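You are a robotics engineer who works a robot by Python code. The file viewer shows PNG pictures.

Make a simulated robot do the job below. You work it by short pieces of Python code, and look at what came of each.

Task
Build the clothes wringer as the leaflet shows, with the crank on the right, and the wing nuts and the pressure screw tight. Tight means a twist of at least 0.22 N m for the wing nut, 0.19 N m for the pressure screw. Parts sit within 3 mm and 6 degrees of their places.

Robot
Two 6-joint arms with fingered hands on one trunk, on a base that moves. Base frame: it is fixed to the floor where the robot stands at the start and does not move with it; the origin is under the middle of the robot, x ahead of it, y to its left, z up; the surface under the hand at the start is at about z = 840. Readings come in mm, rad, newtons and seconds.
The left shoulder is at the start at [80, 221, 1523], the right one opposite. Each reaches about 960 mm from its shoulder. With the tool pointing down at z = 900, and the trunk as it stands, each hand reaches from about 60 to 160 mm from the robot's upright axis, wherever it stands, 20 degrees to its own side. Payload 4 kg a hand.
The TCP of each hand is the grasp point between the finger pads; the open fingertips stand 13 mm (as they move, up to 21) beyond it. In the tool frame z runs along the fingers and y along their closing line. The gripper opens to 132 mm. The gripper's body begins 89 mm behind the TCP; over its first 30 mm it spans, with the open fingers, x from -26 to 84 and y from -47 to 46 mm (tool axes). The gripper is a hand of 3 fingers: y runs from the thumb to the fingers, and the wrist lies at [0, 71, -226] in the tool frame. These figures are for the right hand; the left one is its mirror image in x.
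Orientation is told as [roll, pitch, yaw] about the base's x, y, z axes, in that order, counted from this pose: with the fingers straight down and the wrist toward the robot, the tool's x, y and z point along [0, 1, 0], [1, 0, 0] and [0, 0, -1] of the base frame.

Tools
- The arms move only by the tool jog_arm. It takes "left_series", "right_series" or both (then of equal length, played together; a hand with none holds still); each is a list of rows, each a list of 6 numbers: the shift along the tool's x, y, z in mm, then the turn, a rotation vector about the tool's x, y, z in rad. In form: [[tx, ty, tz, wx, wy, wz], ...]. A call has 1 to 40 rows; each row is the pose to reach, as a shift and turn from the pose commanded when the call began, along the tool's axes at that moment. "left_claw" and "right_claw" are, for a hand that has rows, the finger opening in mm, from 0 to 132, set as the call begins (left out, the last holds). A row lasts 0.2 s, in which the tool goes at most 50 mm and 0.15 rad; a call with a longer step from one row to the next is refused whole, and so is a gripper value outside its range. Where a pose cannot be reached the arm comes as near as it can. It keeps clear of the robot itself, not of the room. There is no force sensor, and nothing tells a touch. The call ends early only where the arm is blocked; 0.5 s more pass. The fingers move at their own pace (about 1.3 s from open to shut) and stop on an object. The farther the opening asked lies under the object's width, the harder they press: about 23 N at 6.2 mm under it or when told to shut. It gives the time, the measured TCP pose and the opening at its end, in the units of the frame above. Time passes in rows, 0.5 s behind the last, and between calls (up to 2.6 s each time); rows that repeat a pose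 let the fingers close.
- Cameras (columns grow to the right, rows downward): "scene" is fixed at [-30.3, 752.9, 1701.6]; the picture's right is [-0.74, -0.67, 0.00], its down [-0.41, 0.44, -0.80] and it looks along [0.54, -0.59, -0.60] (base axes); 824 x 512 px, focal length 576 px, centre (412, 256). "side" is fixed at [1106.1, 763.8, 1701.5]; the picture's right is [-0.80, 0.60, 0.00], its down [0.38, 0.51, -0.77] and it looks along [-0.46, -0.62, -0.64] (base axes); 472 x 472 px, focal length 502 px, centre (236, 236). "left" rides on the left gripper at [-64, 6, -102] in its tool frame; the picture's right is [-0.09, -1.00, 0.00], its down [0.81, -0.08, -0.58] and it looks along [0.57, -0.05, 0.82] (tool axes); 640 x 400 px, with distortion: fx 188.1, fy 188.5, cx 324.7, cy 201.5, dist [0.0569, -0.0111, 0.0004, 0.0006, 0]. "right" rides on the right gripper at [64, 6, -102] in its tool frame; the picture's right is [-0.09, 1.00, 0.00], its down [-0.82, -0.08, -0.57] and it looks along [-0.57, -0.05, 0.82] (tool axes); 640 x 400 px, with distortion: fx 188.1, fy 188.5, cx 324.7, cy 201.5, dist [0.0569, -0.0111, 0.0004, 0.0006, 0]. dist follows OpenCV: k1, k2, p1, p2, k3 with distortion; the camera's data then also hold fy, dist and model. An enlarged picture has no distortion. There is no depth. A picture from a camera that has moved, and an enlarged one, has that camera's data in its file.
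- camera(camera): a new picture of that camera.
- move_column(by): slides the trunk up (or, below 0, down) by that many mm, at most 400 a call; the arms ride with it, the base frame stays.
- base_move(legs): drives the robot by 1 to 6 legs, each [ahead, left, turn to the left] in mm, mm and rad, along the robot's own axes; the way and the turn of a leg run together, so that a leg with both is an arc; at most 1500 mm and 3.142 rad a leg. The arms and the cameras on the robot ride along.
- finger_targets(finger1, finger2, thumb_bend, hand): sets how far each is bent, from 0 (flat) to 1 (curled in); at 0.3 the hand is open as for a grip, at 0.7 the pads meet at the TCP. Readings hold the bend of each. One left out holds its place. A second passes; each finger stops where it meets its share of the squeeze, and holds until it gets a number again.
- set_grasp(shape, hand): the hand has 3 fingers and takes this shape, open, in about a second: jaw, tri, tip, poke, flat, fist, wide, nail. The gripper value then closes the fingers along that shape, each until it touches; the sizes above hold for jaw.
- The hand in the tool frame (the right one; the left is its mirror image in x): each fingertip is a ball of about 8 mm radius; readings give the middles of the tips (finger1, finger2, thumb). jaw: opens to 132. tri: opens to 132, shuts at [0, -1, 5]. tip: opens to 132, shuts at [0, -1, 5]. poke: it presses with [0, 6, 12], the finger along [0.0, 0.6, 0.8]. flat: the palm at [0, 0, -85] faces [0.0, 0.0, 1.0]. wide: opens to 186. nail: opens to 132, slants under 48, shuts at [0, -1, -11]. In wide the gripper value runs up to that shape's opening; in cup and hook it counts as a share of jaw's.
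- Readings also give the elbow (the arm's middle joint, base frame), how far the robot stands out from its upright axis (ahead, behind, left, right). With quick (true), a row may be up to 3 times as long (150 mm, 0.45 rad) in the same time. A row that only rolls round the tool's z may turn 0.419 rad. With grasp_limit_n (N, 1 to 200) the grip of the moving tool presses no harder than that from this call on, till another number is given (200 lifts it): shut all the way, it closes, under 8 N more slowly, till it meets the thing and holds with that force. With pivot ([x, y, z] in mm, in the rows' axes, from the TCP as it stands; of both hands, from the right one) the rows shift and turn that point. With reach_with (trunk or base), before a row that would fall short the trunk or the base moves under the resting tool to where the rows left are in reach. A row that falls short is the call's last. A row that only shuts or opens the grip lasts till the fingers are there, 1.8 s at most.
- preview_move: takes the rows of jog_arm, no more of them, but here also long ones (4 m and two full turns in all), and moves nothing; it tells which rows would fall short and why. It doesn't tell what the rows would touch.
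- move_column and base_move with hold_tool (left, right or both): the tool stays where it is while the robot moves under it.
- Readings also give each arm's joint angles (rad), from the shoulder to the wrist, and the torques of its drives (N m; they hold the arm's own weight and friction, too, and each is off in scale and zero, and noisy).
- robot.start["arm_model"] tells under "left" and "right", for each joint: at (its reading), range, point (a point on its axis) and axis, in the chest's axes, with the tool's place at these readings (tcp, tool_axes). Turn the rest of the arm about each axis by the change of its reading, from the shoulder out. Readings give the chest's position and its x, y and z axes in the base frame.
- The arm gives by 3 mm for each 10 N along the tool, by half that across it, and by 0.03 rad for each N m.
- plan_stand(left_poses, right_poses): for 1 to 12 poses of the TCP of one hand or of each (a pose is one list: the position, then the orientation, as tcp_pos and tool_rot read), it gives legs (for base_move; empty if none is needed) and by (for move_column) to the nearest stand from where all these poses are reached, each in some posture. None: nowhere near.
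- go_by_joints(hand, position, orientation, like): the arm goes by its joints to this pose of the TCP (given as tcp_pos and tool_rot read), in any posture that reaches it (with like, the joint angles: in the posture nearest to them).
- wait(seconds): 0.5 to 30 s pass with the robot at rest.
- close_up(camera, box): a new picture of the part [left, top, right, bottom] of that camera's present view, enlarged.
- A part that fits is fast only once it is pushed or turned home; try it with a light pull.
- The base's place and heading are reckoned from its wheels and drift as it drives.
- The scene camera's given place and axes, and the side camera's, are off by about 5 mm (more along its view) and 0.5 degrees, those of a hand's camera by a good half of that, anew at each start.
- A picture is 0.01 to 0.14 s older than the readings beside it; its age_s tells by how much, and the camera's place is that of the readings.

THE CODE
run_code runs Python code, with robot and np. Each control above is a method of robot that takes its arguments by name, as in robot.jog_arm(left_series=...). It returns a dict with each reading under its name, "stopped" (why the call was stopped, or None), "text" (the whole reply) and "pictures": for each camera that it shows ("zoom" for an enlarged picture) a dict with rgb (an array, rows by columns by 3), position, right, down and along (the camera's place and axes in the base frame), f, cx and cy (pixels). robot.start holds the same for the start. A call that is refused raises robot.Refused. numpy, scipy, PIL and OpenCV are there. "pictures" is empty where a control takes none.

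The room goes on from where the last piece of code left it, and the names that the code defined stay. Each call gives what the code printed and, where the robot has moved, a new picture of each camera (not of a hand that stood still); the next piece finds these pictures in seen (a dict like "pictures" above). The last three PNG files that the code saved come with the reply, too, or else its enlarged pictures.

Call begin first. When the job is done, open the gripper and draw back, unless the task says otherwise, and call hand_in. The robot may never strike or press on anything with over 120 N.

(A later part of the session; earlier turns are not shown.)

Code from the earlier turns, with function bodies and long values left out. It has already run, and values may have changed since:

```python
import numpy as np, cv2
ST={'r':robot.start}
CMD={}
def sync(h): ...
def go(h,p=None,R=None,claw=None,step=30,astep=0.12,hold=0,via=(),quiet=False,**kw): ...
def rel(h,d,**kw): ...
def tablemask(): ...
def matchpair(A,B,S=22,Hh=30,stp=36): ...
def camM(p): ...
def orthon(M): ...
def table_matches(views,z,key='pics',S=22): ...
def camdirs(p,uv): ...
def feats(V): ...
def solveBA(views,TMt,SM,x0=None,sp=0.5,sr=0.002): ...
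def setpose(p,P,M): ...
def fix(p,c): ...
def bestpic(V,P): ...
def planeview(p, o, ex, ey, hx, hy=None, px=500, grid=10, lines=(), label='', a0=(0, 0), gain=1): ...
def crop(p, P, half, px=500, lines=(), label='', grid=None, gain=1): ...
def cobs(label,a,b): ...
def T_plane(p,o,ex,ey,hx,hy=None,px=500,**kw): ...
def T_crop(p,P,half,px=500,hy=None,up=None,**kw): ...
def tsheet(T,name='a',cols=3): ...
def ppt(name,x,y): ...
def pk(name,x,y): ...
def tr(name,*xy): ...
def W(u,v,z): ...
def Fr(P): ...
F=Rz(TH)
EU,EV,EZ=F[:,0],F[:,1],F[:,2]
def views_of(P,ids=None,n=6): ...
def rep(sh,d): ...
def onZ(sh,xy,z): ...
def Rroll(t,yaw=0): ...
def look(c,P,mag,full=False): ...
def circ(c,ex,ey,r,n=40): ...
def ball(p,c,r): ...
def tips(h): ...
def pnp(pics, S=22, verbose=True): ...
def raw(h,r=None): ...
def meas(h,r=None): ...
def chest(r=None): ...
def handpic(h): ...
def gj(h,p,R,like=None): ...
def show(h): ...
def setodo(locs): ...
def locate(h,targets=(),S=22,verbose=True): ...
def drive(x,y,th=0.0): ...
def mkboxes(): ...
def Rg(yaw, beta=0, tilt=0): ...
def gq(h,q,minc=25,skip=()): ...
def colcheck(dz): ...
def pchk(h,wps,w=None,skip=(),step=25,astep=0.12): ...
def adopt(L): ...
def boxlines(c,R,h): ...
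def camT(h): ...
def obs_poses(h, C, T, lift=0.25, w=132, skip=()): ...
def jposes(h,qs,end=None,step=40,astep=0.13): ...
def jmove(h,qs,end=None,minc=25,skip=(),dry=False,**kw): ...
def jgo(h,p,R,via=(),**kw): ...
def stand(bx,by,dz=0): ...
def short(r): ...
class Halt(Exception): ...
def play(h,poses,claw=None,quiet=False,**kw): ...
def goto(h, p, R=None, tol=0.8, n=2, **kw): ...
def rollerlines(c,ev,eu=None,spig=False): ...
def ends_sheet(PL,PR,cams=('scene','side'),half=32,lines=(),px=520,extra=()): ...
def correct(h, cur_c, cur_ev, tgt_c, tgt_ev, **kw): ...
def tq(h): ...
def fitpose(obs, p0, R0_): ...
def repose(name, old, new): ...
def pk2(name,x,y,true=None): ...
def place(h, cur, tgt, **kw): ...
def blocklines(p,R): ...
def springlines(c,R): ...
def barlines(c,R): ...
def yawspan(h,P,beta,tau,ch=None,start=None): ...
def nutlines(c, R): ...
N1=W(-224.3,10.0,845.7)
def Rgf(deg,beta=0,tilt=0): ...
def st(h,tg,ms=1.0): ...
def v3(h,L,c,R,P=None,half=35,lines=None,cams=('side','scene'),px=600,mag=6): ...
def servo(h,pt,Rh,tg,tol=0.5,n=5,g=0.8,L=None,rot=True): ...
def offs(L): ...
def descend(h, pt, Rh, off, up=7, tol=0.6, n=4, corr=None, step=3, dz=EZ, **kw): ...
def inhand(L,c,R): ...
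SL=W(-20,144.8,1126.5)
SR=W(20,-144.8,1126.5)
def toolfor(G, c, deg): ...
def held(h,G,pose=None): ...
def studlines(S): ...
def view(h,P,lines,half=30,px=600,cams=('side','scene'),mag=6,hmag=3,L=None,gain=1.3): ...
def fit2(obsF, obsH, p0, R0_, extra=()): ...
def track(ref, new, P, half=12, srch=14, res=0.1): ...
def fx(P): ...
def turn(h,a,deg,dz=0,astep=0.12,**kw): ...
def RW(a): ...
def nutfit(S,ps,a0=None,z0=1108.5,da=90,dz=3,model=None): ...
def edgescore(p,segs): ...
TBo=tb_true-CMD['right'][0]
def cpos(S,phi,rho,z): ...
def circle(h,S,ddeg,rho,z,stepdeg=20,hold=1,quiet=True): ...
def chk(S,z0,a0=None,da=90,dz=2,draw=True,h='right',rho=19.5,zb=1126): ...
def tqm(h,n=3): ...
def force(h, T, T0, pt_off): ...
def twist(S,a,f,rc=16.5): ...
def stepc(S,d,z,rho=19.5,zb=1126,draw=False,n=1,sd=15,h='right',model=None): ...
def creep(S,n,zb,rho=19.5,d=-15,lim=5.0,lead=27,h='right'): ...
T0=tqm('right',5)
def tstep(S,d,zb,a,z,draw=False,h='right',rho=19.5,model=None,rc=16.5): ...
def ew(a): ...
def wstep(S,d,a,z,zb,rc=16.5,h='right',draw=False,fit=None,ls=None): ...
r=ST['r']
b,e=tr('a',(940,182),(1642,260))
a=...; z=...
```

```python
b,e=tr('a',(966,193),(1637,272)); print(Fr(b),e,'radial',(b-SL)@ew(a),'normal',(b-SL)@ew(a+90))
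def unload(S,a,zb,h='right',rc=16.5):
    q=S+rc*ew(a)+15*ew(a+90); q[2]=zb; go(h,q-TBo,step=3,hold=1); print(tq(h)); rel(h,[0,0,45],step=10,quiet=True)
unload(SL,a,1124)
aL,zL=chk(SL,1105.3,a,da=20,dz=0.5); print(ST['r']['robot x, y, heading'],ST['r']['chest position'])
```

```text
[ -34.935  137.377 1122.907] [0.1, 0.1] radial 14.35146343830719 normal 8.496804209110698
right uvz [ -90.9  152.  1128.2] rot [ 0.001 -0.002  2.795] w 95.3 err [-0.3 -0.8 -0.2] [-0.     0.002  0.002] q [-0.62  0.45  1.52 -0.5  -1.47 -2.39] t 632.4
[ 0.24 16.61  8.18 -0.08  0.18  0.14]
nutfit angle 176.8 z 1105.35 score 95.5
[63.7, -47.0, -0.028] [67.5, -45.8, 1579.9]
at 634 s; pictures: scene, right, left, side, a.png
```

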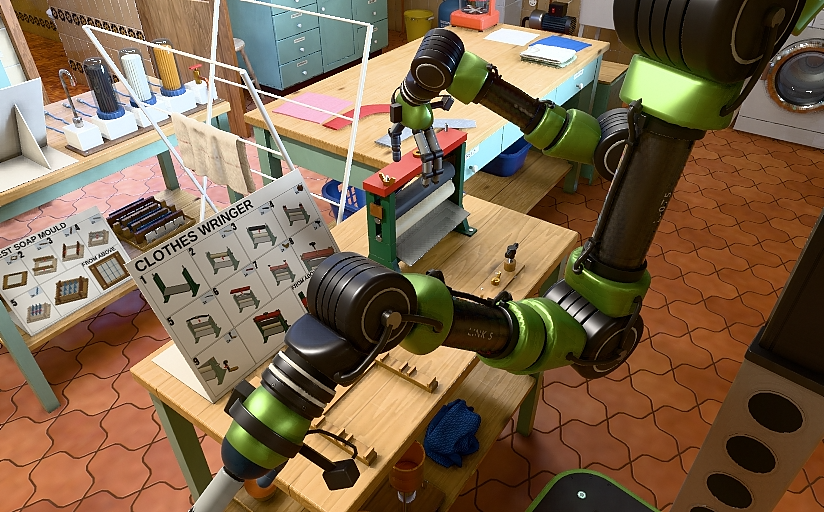

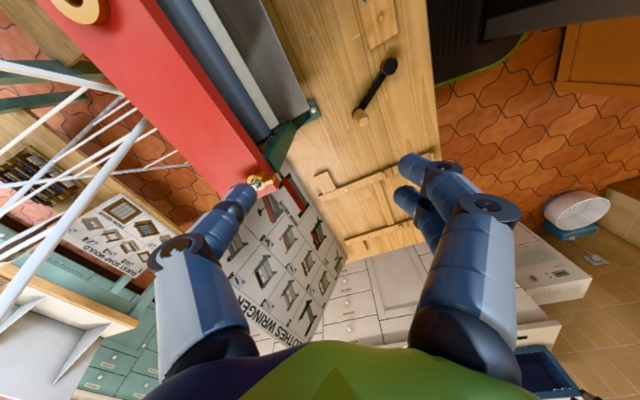

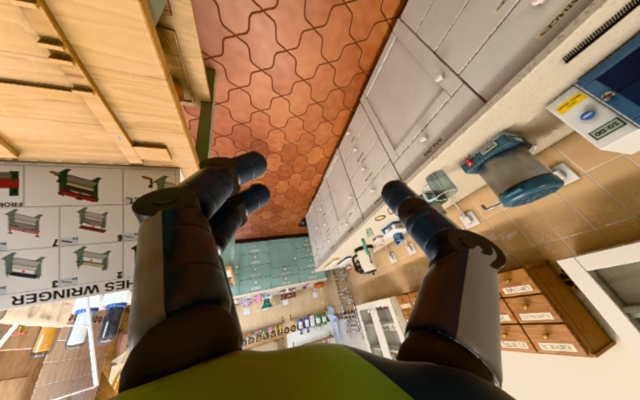

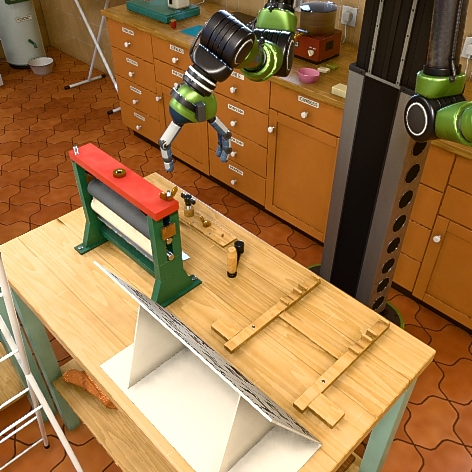

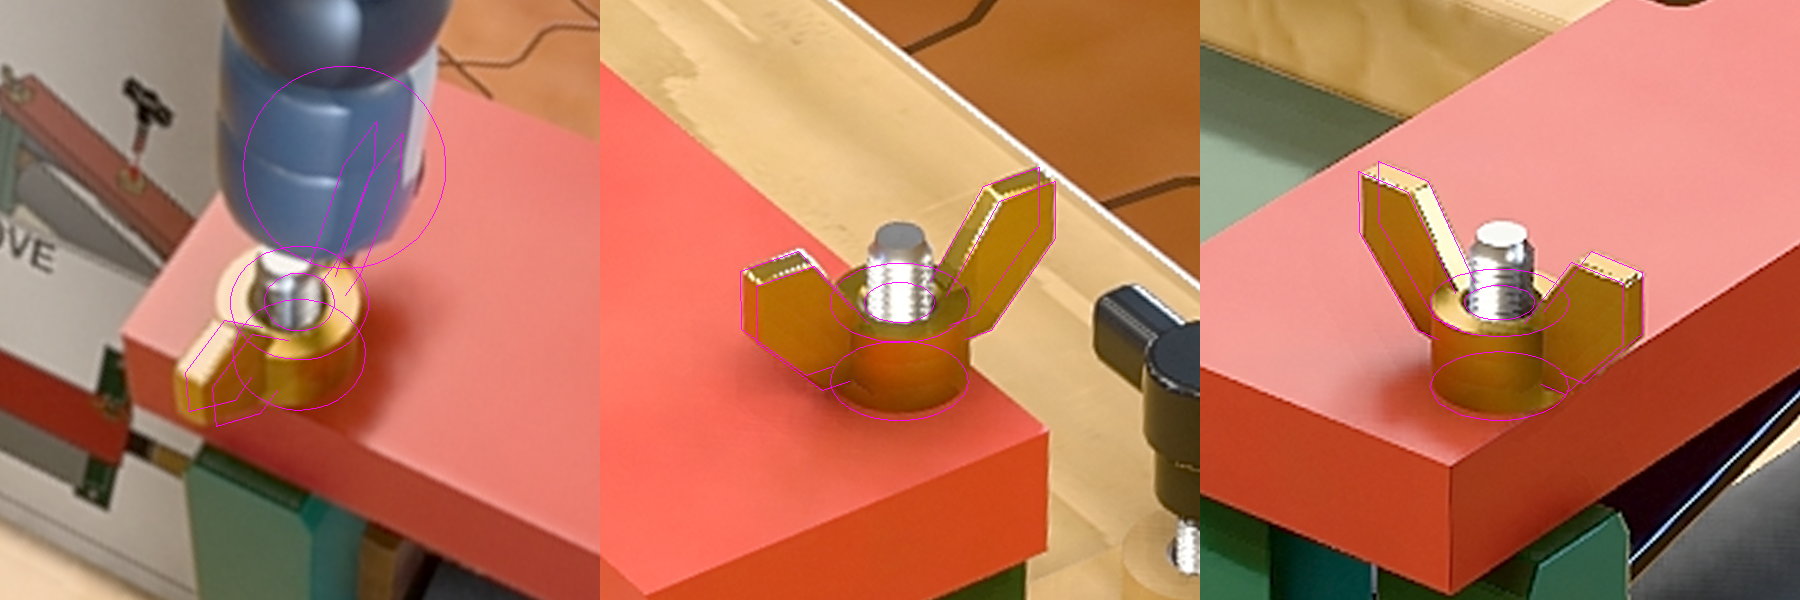

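```python
Rh=Rgf(180); sync('right')
wps=[(W(-200,120,1190),Rgf(170)),(W(-223,10,1000),Rh),(W(-222,11,890),Rh)]
print(pchk('right',wps,w=95))
go('right',*wps[0],step=30); go('right',*wps[2],via=wps[1:2],claw=21,step=25,hold=1)
L=st('right',[(N1+[0,0,10],3)]); off=offs(L); print(F.T@off)
ps=v3('right',L,N1,F)
```

```text
pchk right ik 0.0 margin 0.12 clear (36, 'finger', 'screw') q [-0.37 -0.07  1.49 -0.22 -0.75 -2.8 ]
(np.True_, 36)
right uvz [-200.5  116.2 1189.4] rot [-0.001  0.004  2.966] w 94.3 err [-0.5 -3.8 -0.6] [ 0.    -0.004 -0.001] q [-0.64  0.22  2.05 -0.42 -1.68 -2.63] t 635.2
right uvz [-221.7    8.4  889.8] rot [-0.001 -0.005  3.138] w 20.1 err [ 0.3 -2.6 -0.2] [ 0.001  0.005 -0.003] q [-0.36 -0.08  1.5  -0.22 -0.75 -2.8 ] t 638.5
true [-222.3    7.2  888.7] [ 0.001 -0.006  3.137] tq [0.15 7.58 8.04 0.17 0.25 0.16]
[-0.473 -1.268 -0.893]
at 639 s; pictures: scene, right, side, a.png
```

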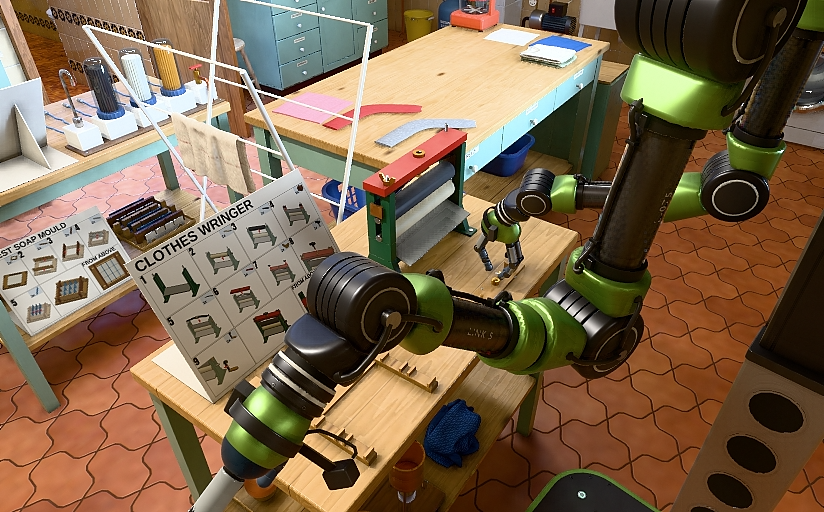

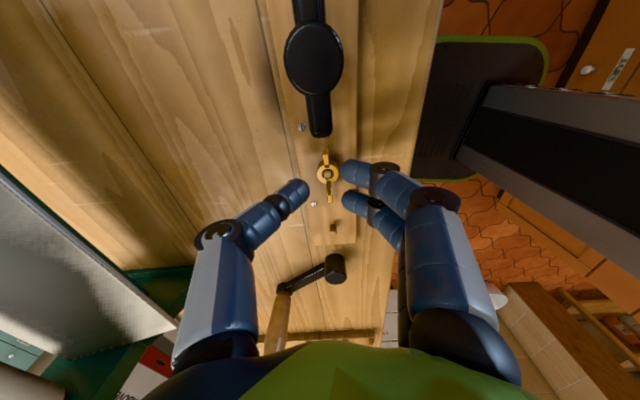

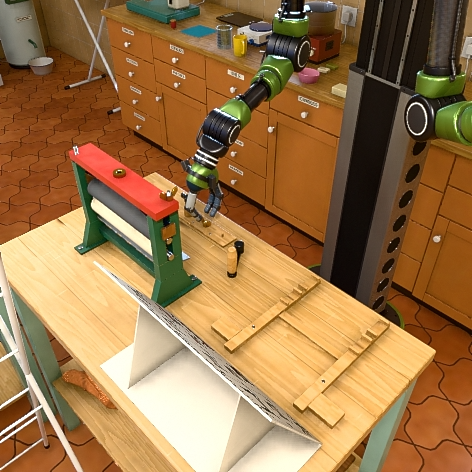

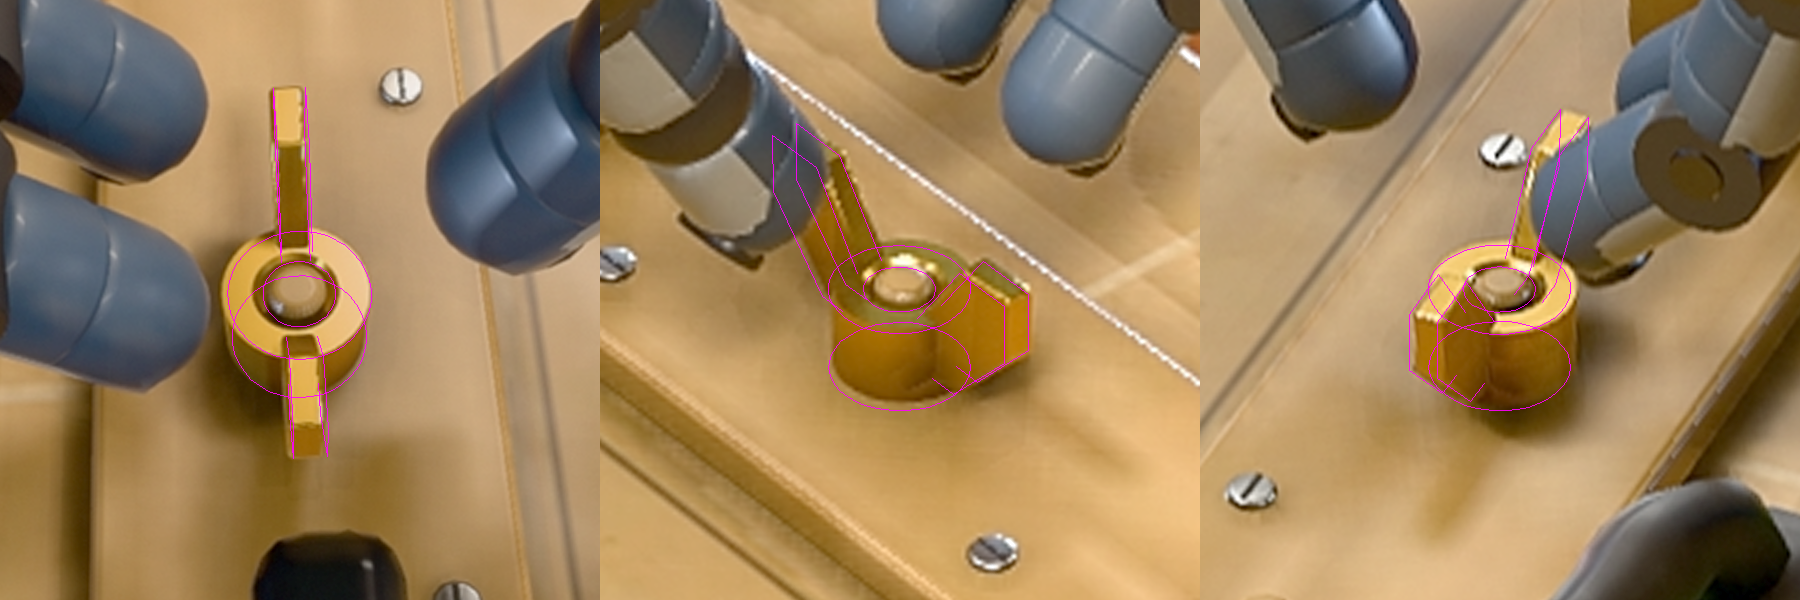

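```python
N1=W(-224.6,10.0,845.7); pt=N1-Rh@np.array([-0.45,2.2,0])
def toz(h,L,pt,z,step=4):
    e=pt-L['true'][0]; e[2]=z-L['true'][0][2]; rel(h,e,step=step,hold=1)
toz('right',L,pt,876); L=st('right',[(N1+[0,0,10],3)]); print('nut in tool',(L['true'][1].T@(N1-L['true'][0])).round(1))
toz('right',L,pt,866); L=st('right',[(N1+[0,0,10],3)]); print('nut in tool',(L['true'][1].T@(N1-L['true'][0])).round(1))
ps=v3('right',L,N1,F)
```

```text
right uvz [-222.7   12.4  877.7] rot [-0.001 -0.005  3.138] w 20.1 err [-0.6 -0.9  0.4] [ 0.001  0.005 -0.003] q [-0.37 -0.07  1.45 -0.23 -0.72 -2.78] t 640.2
true [-221.2   11.8  878. ] [-0.    -0.003  3.139] tq [0.05 6.76 7.95 0.17 0.36 0.19]
nut in tool [ 1.8  3.3 32.3]
right uvz [-224.     9.8  865.5] rot [-0.001 -0.004  3.138] w 20.1 err [-0.7 -1.2  0.2] [ 0.001  0.004 -0.003] q [-0.37 -0.06  1.41 -0.24 -0.68 -2.77] t 641.9
true [-224.3    8.6  865.5] [ 0.    -0.003  3.14 ] tq [0.72 6.69 7.62 0.23 0.33 0.18]
nut in tool [-1.4  0.3 19.8]
at 642 s; pictures: scene, right, side, a.png
```

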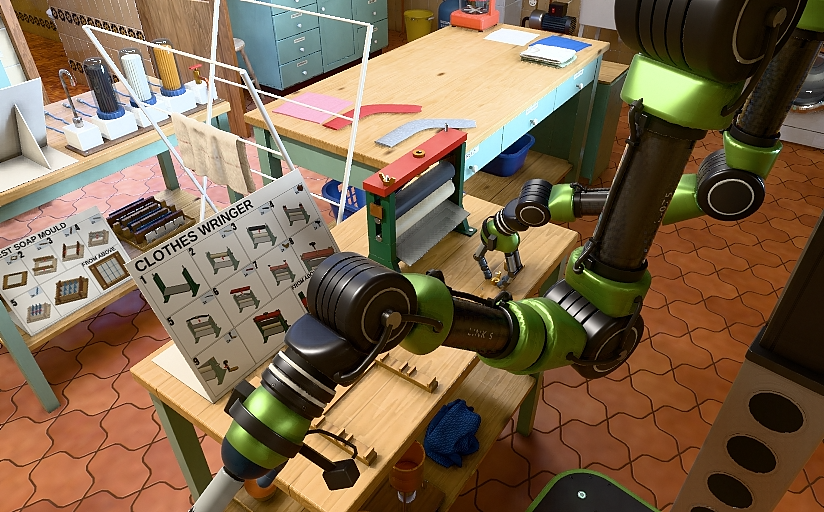

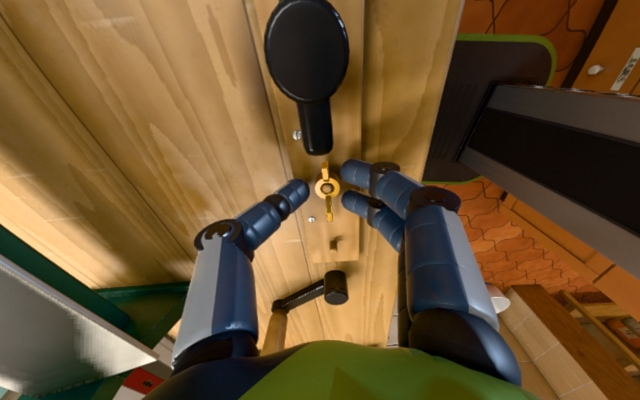

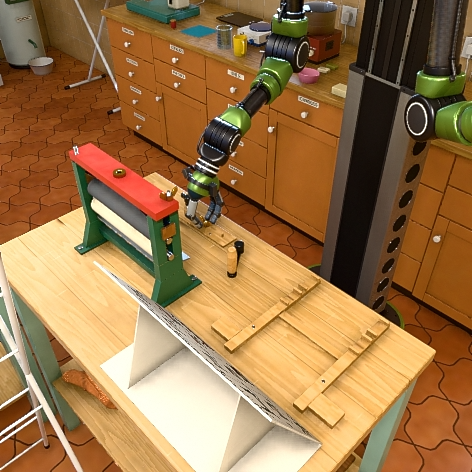

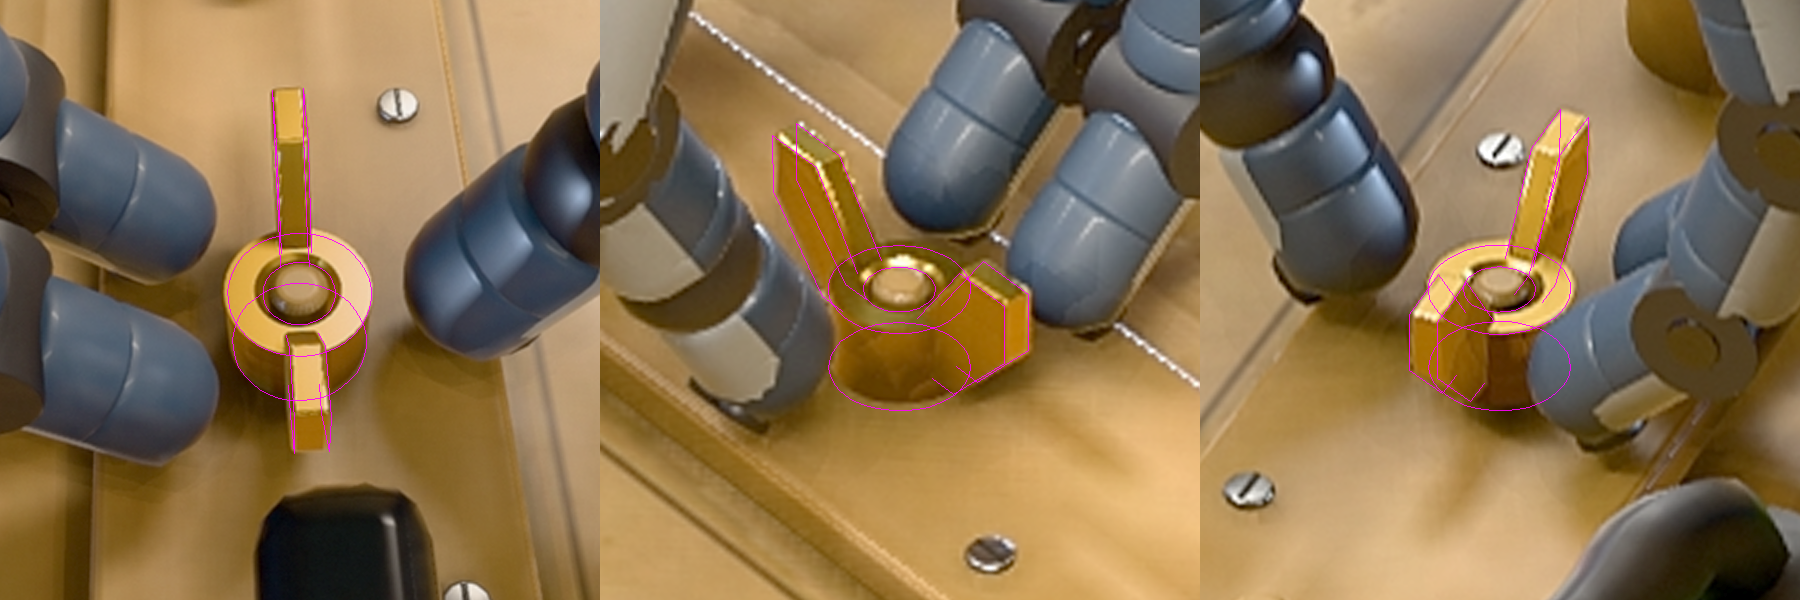

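```python
rel('right',EU*1.1+EV*0.5-EZ*2,hold=1,quiet=True); rel('right',-EZ*3.3,step=2,hold=1)
L=st('right',[(N1+[0,0,10],3)]); print('nut in tool',(L['true'][1].T@(N1-L['true'][0])).round(1))
ps=v3('right',L,N1,F)
```

```text
right uvz [-222.7   10.5  863.3] rot [ 0.    -0.001  3.136] w 20.4 err [-0.5 -1.   3.3] [ 0.     0.001 -0.005] q [-0.37 -0.05  1.4  -0.24 -0.67 -2.77] t 643.8
true [-223.1    9.6  863.6] [-0.    -0.003  3.136] tq [ 0.24  4.96  5.55  0.18 -0.04  0.07]
nut in tool [-0.4  1.4 17.9]
at 644 s; pictures: scene, side, a.png
```

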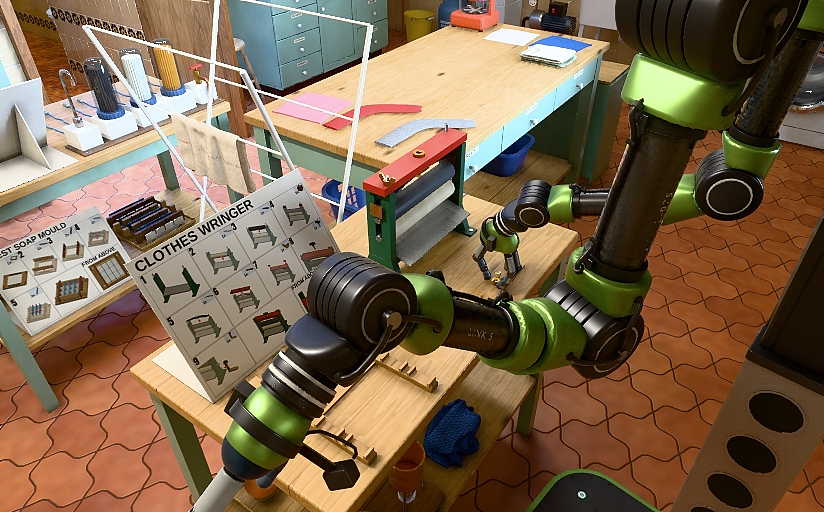

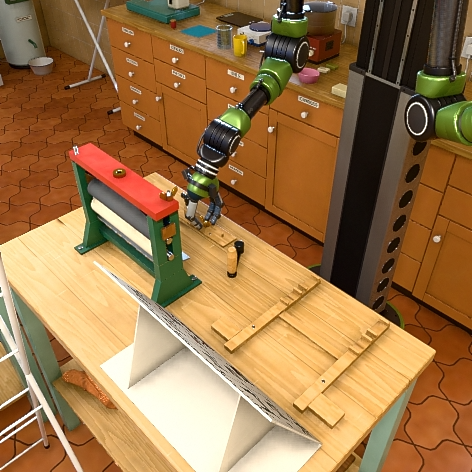

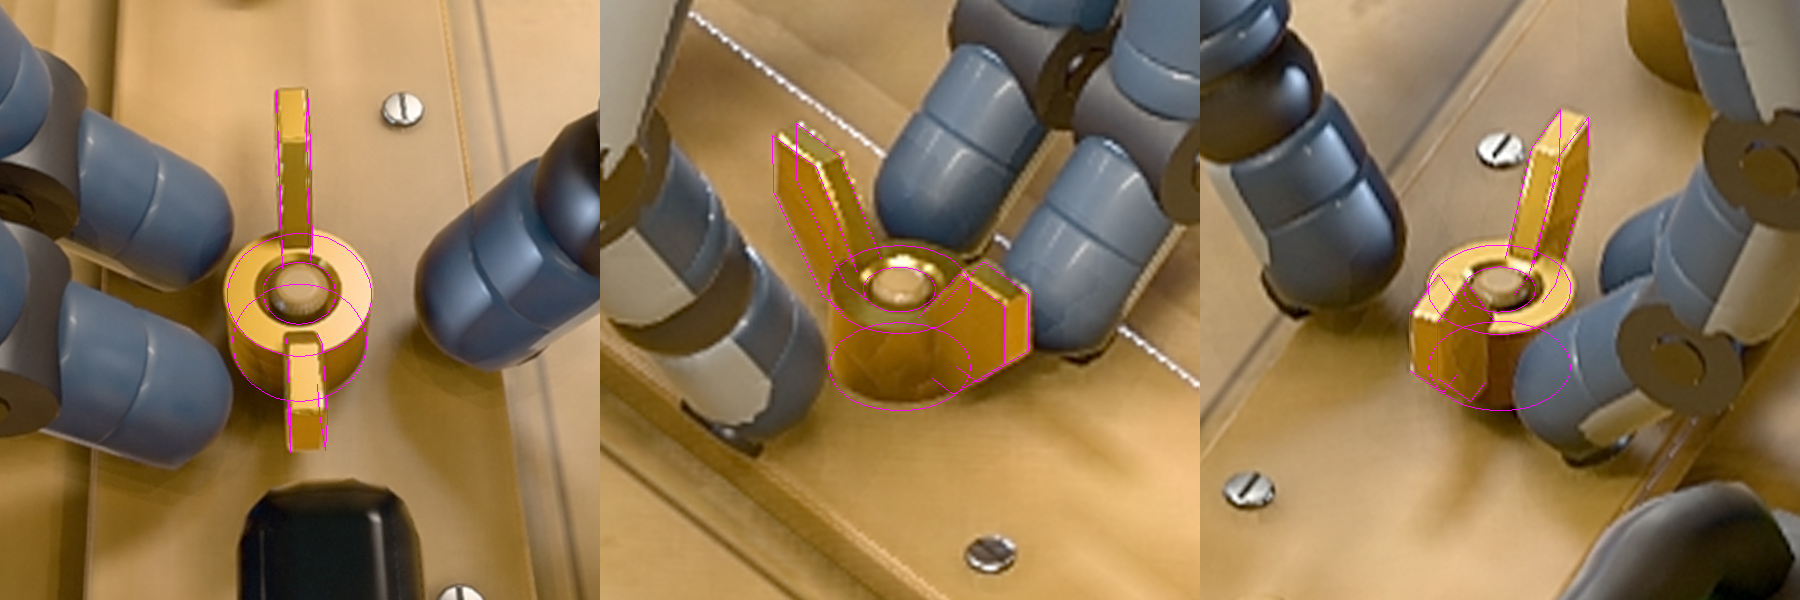

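```python
rel('right',-EZ*0.9,hold=1,quiet=True)
go('right',None,None,claw=0,hold=3,grasp_limit_n=7); print(ST['r']['right_fingertips'],ST['r']['right_bend'])
L=st('right',[(N1+[0,0,10],3)]);print('nut in tool',(L['true'][1].T@(N1-L['true'][0])).round(1))
ps=v3('right',L,N1,F)
```

```text
right uvz [-222.1    9.7  861.7] rot [0.    0.001 3.136] w 11.4 err [ 0.1 -1.8  2.6] [-0.    -0.001 -0.005] q [-0.37 -0.05  1.39 -0.24 -0.67 -2.77] t 646.5
[[12.4, 11.0, 4.5], [-12.5, 12.3, 5.3], [-0.1, -13.3, 1.9]] [0.69, 0.68, 0.66]
true [-221.6    8.6  861.4] [-0.    -0.001  3.136] tq [0.8  5.2  5.88 0.24 0.04 0.15]
nut in tool [-1.3  3.  15.7]
at 647 s; pictures: scene, right, side, a.png
```

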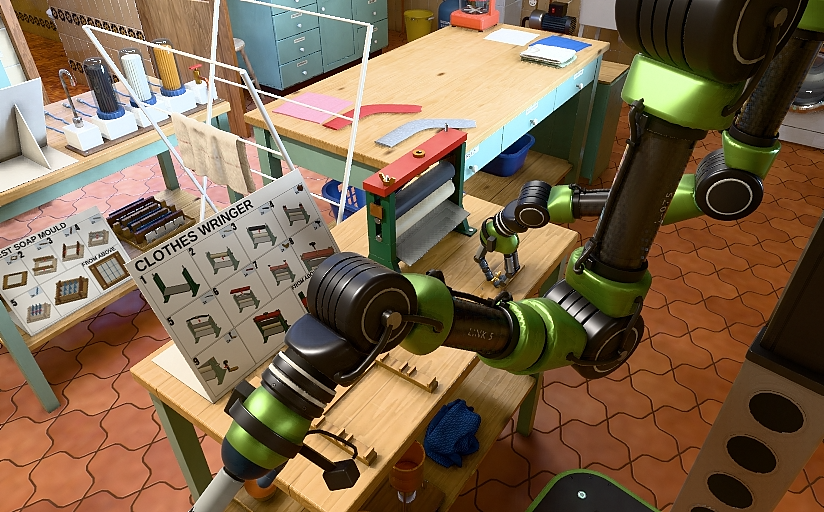

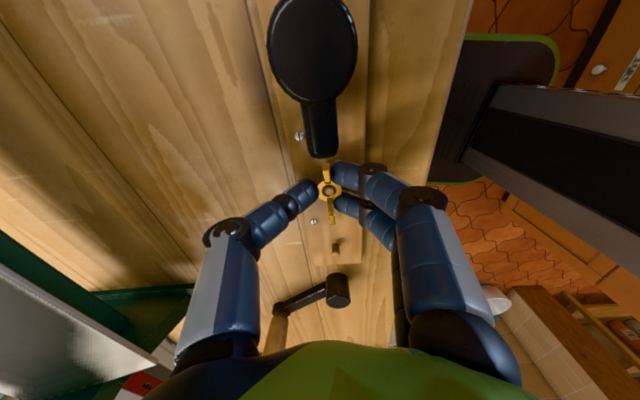

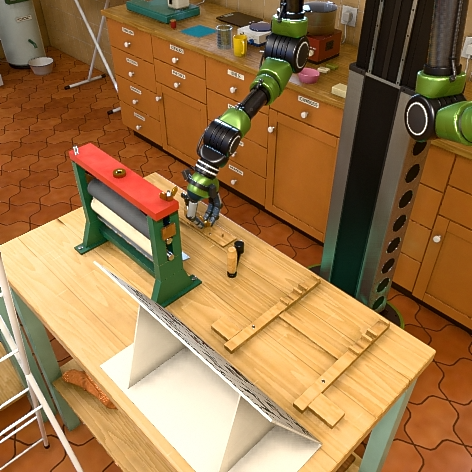

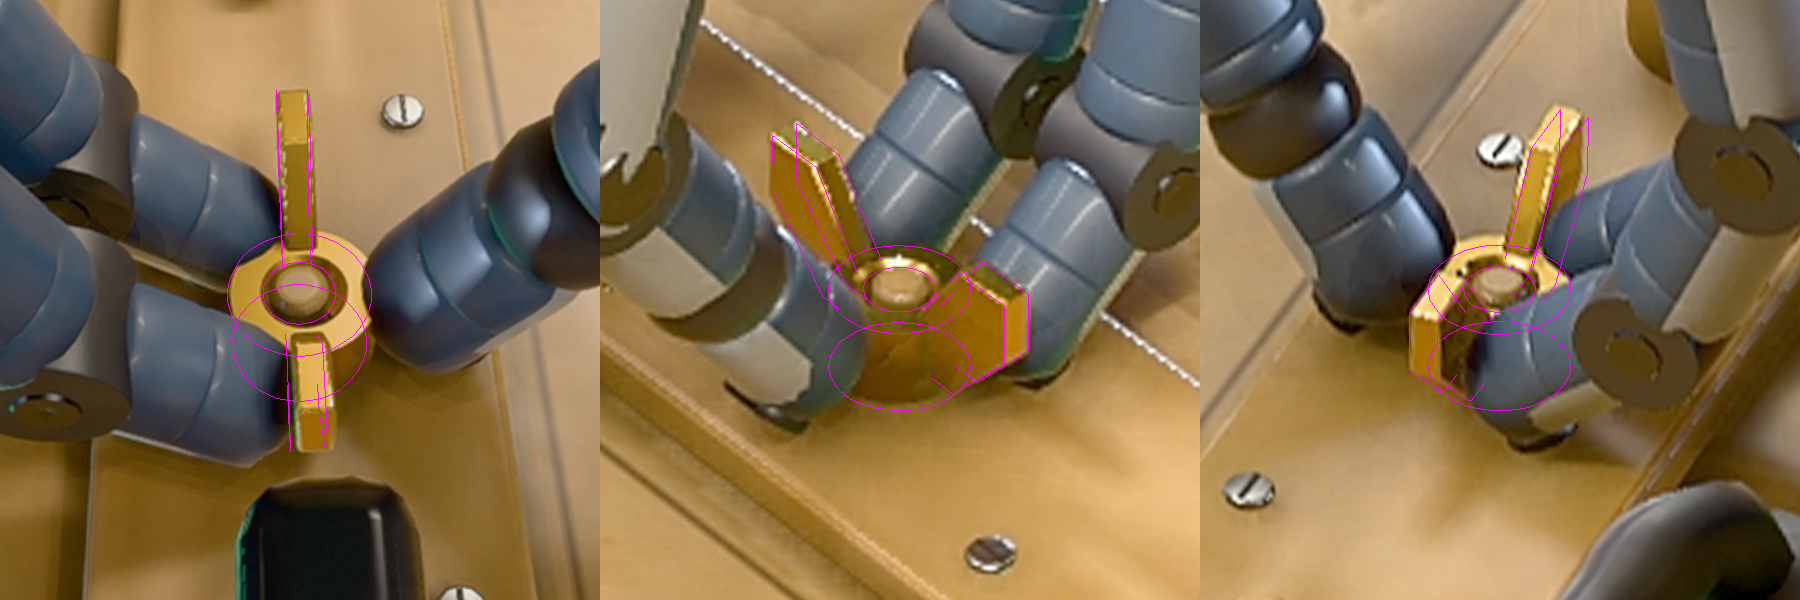

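```python
rel('right',[0,0,22],step=3,quiet=True); rel('right',[0,0,60],step=10); print(ST['r']['right_fingertips'])
G=(np.array([-1.3,2.3,16.0]),Rh.T@F)
p1,R1=toolfor(G,SR+[0,0,12],158); sync('right'); off=np.array([-0.3,-1.5,-0.3])
wps=[(W(-222,10,1190),CMD['right'][1]),(W(-120,-80,1195),R1),(p1-off+[0,0,28],R1)]
ok,cl=pchk('right',wps)
if ok and cl>15:
    go('right',*wps[2],via=wps[:2],step=25,hold=1); go('right',p1-off,R1,step=6,hold=1)
    L=locate('right',[(SR+[0,0,12],3)]); c,RN=held('right',G,L['true'] if L else None); print(Fr(c),F.T@RN[:,2])
    ps=view('right',SR+[0,0,12],nutlines(c,RN)+studlines(SR),L=L,half=32)
```

```text
right uvz [-223.3    9.4  941. ] rot [ 0.    -0.001  3.136] w 11.0 err [-1.1 -2.2 -0.1] [ 0.     0.001 -0.005] q [-0.37 -0.1   1.68 -0.19 -0.9  -2.84] t 650.8
[[12.4, 11.0, 4.5], [-12.5, 12.3, 5.3], [-0.1, -13.3, 1.9]]
pchk right ik 0.0 margin 0.03 clear (43, 'finger', 'studR') q [-0.05  0.66  1.31 -0.2  -1.3  -2.86]
right uvz [  23.1 -142.9 1183.6] rot [-0.001 -0.001  2.76 ] w 11.4 err [1.  2.6 0.8] [0.001 0.001 0.002] q [-0.05  0.65  1.35 -0.19 -1.32 -2.86] t 656.2
right uvz [  23.1 -144.4 1156.9] rot [-0.001 -0.001  2.76 ] w 11.4 err [0.9 1.1 2.1] [0.001 0.001 0.002] q [-0.05  0.62  1.31 -0.2  -1.26 -2.85] t 657.5
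pnp n 209 med 0.05 sd [0.24 0.2  0.07 0.14 0.16 0.04]
right true-believed TCP [ 0.79 -0.12 -0.04] rot [ 0.001 -0.     0.001]
[  22.193 -142.493 1140.663] [ 0.    -0.002  1.   ]
at 658 s; pictures: scene, right, side, a.png
```

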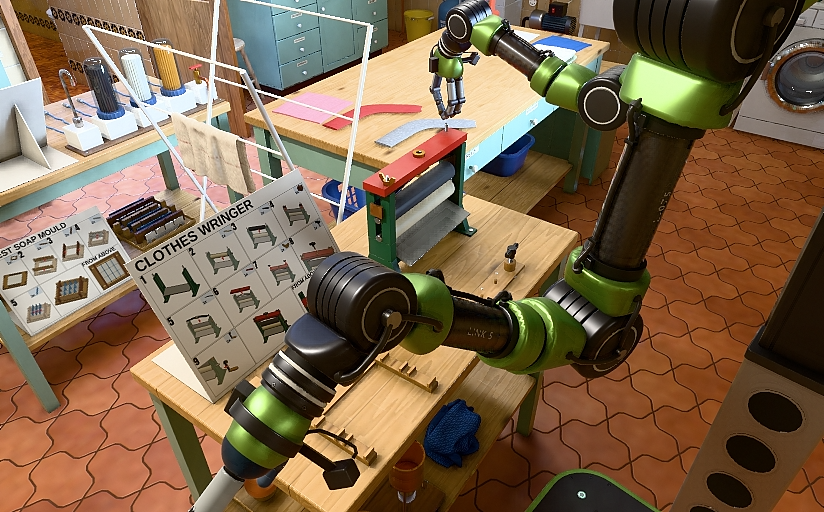

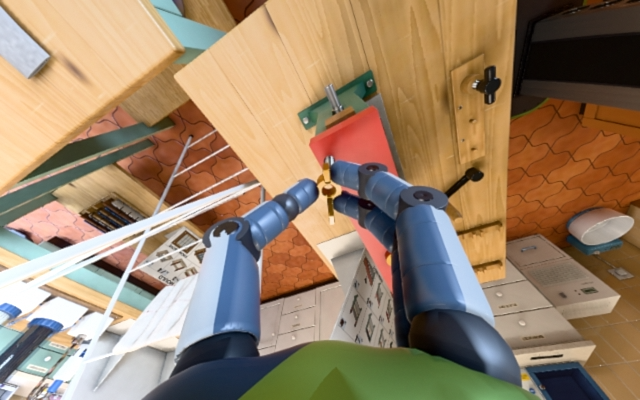

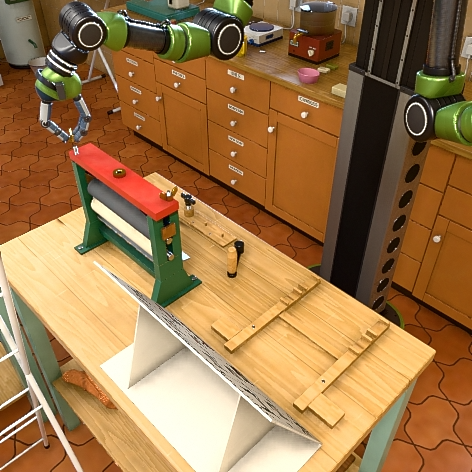

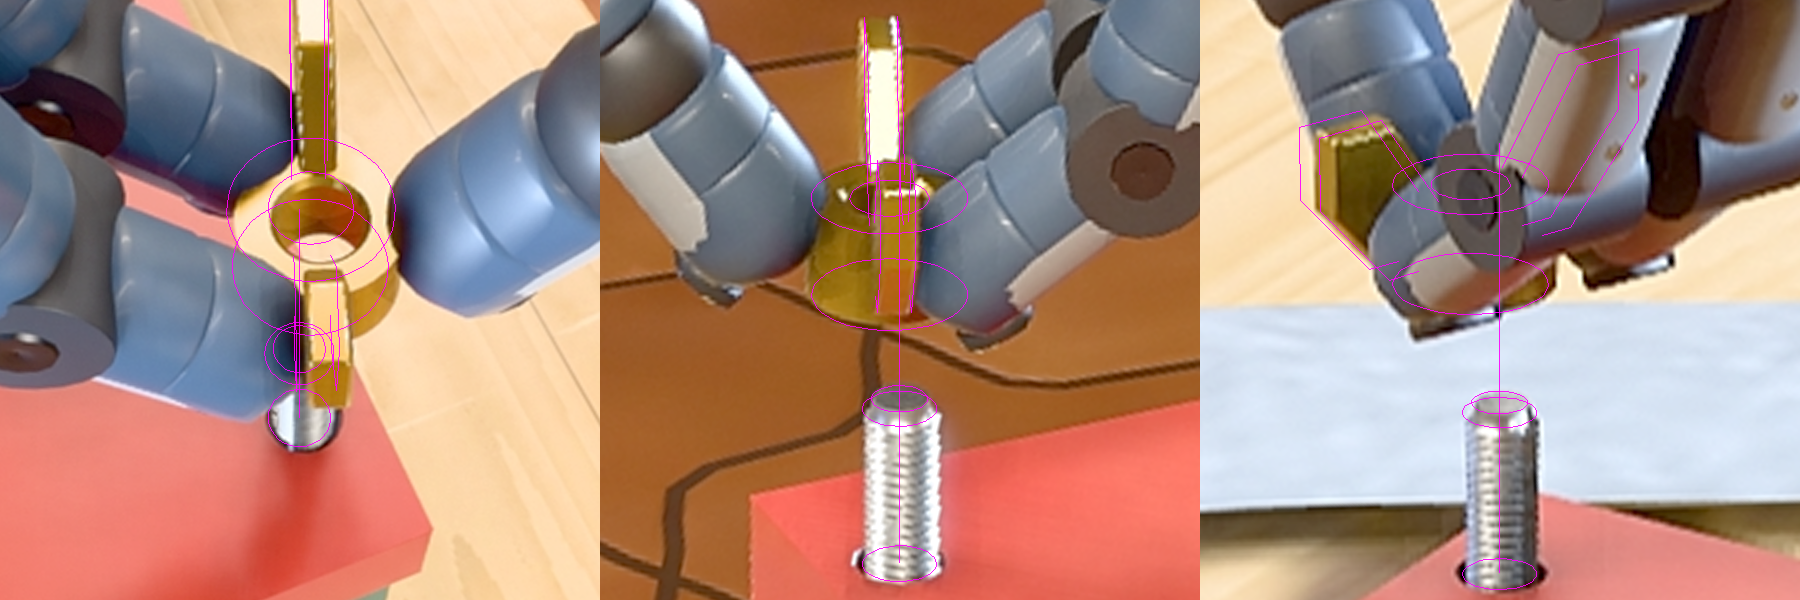

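```python
obsH=[((-1.8,13,22.6),(299,43)),((1.8,13,22.6),(334,43)),((-1.8,-13,22.6),(305,281)),((1.8,-13,22.6),(347,281)),((-1.8,-21,22.6),(309,364)),((1.8,-21,22.6),(350,364)),((-1.8,-21,14.3),(314,407)),((1.8,-21,14.3),(349,406)),((0,0,11.5),(320,218))]
obsF=[((1.8,-21,22.6),(861,19)),((-1.8,-21,22.6),(900,17)),((1.8,-13,22.6),(864,49)),((-1.8,-13,22.6),(901,47)),((0,0,11.5),(889,199)),((0,0,0),(885,293)),
((1.8,21,22.6),(1316,128)),((-1.8,21,22.6),(1335,138)),((1.8,13,22.6),(1378,113)),((-1.8,13,22.6),(1398,122)),((1.8,21,14.3),(1316,205)),((-1.8,21,14.3),(1336,216))]
s,e=tr('a',(902,399),(1502,403)); print(Fr(s),e); SR=s.copy(); SR[2]=1126.5
c,RN,dc=fit2(obsF,obsH,c,RN)
true=(L['true'][0]+dc,L['true'][1]); G=(true[1].T@(c-true[0]),true[1].T@RN); print(G[0].round(2),G[1][:,2].round(3))
ps[0]=dict(ps[0]); ps[0]['position']=ps[0]['position']+dc
tsheet([T_crop(p,SR+[0,0,12],32,px=600,lines=nutlines(c,RN)+studlines(SR),gain=1.3) for p in ps],'a',3)
```

```text
[  19.766 -144.809 1126.507] [0.0, 0.0]
fit uvz [  21.84 -144.22 1139.96] axis [-0.017 -0.001  1.   ] yaw 68.8 cam shift [-1.1 -0.6  0. ] res [0.3 0.4 0.2 0.2 0.2 0.2 0.2 0.4 0.1 0.2 0.3 0.3 0.3 0.3 0.2 0.1 0.4 0.3 0.9 0.4 0.3 0.1]
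[-0.5   1.18 16.74] [ 0.006  0.016 -1.   ]
at 658 s; pictures: a.png
```

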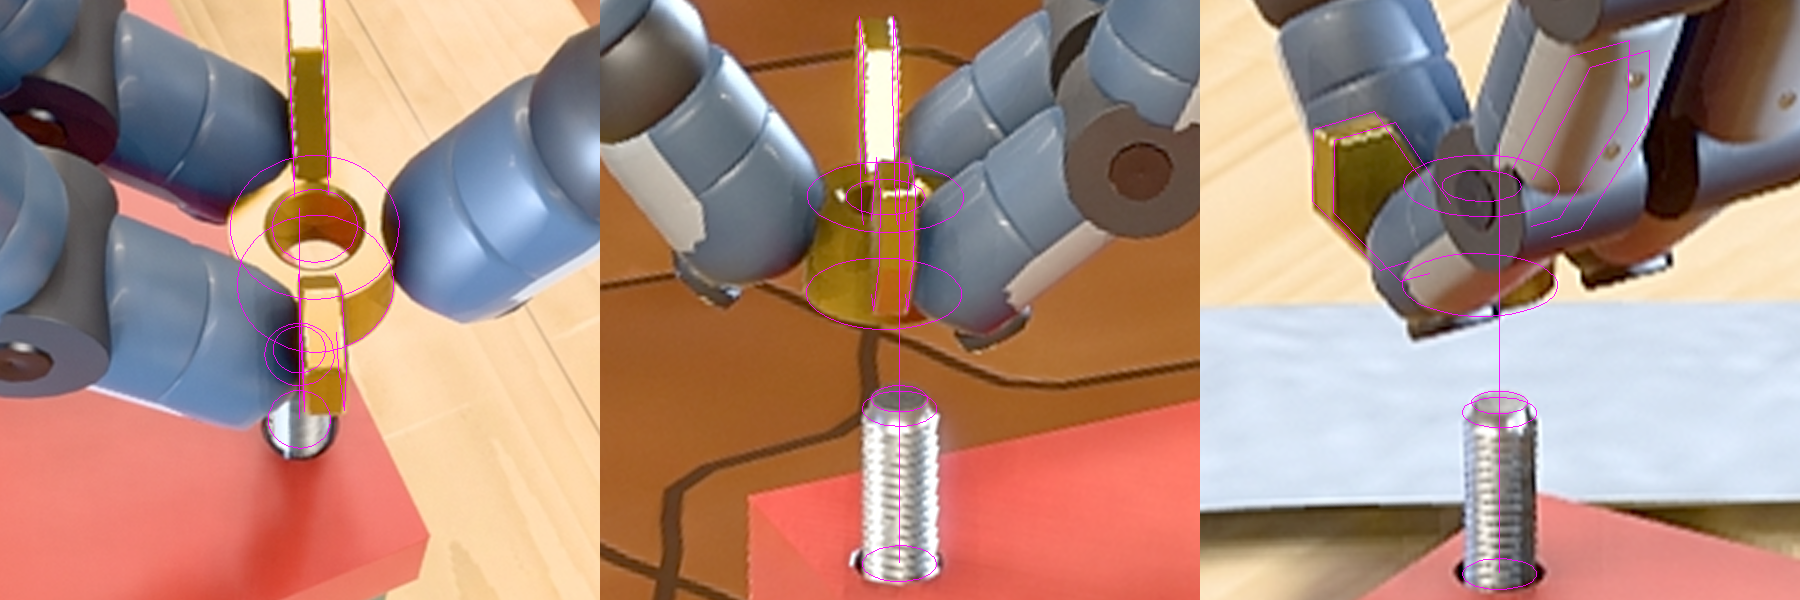

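```python
ref=ps[1:]; cref=c.copy()
tg=SR+[0,0,7]; tg[:2]=c[:2]+0.75*(SR-c)[:2]
correct('right',c,RN[:,2],tg,EZ,step=3,hold=1)
ps=fx(SR+[0,0,10]); c=cref+track(ref,ps,cref+[0,0,8],srch=18); print('  nut',Fr(c).round(2),tq('right'))
e=0.7*(SR-c); e[2]=SR[2]+2-c[2]; rel('right',e,step=3,hold=1)
ps=fx(SR+[0,0,10]); c=cref+track(ref,ps,cref+[0,0,8],srch=18); print('  nut',Fr(c).round(2),tq('right'))
ps=[look('right',SR+[0,0,8],3)]+ps; RN=held('right',G)[1]
tsheet([T_crop(p,SR+[0,0,5],30,px=600,lines=nutlines(c,RN)+studlines(SR),gain=1.3) for p in ps],'a',3)
```

```text
shift [-1.6 -0.4 -6.5] turn [-0.001  0.017  0.   ]
right uvz [  22.9 -144.8 1148.8] rot [ 0.003 -0.014  2.762] w 11.4 err [2.1 1.1 0.5] [ 0.004 -0.003  0.004] q [-0.05  0.63  1.28 -0.2  -1.25 -2.85] t 659.1
track [-1.02  0.16 -6.72] score [0.97, 0.97] res [0.07]
  nut [  20.82 -144.06 1133.24] [-0.52 19.93  7.9   0.16  0.45  0.2 ]
right uvz [  22.  -145.9 1143.1] rot [ 0.003 -0.014  2.762] w 11.4 err [ 1.9  0.5 -0.5] [ 0.004 -0.003  0.004] q [-0.05  0.62  1.28 -0.2  -1.24 -2.85] t 659.7
track [ -1.92  -0.94 -11.14] score [0.94, 0.95] res [0.35]
  nut [  19.92 -145.16 1128.81] [ 0.38 21.24  7.88 -0.02  0.4   0.22]
at 660 s; pictures: scene, right, side, a.png
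```

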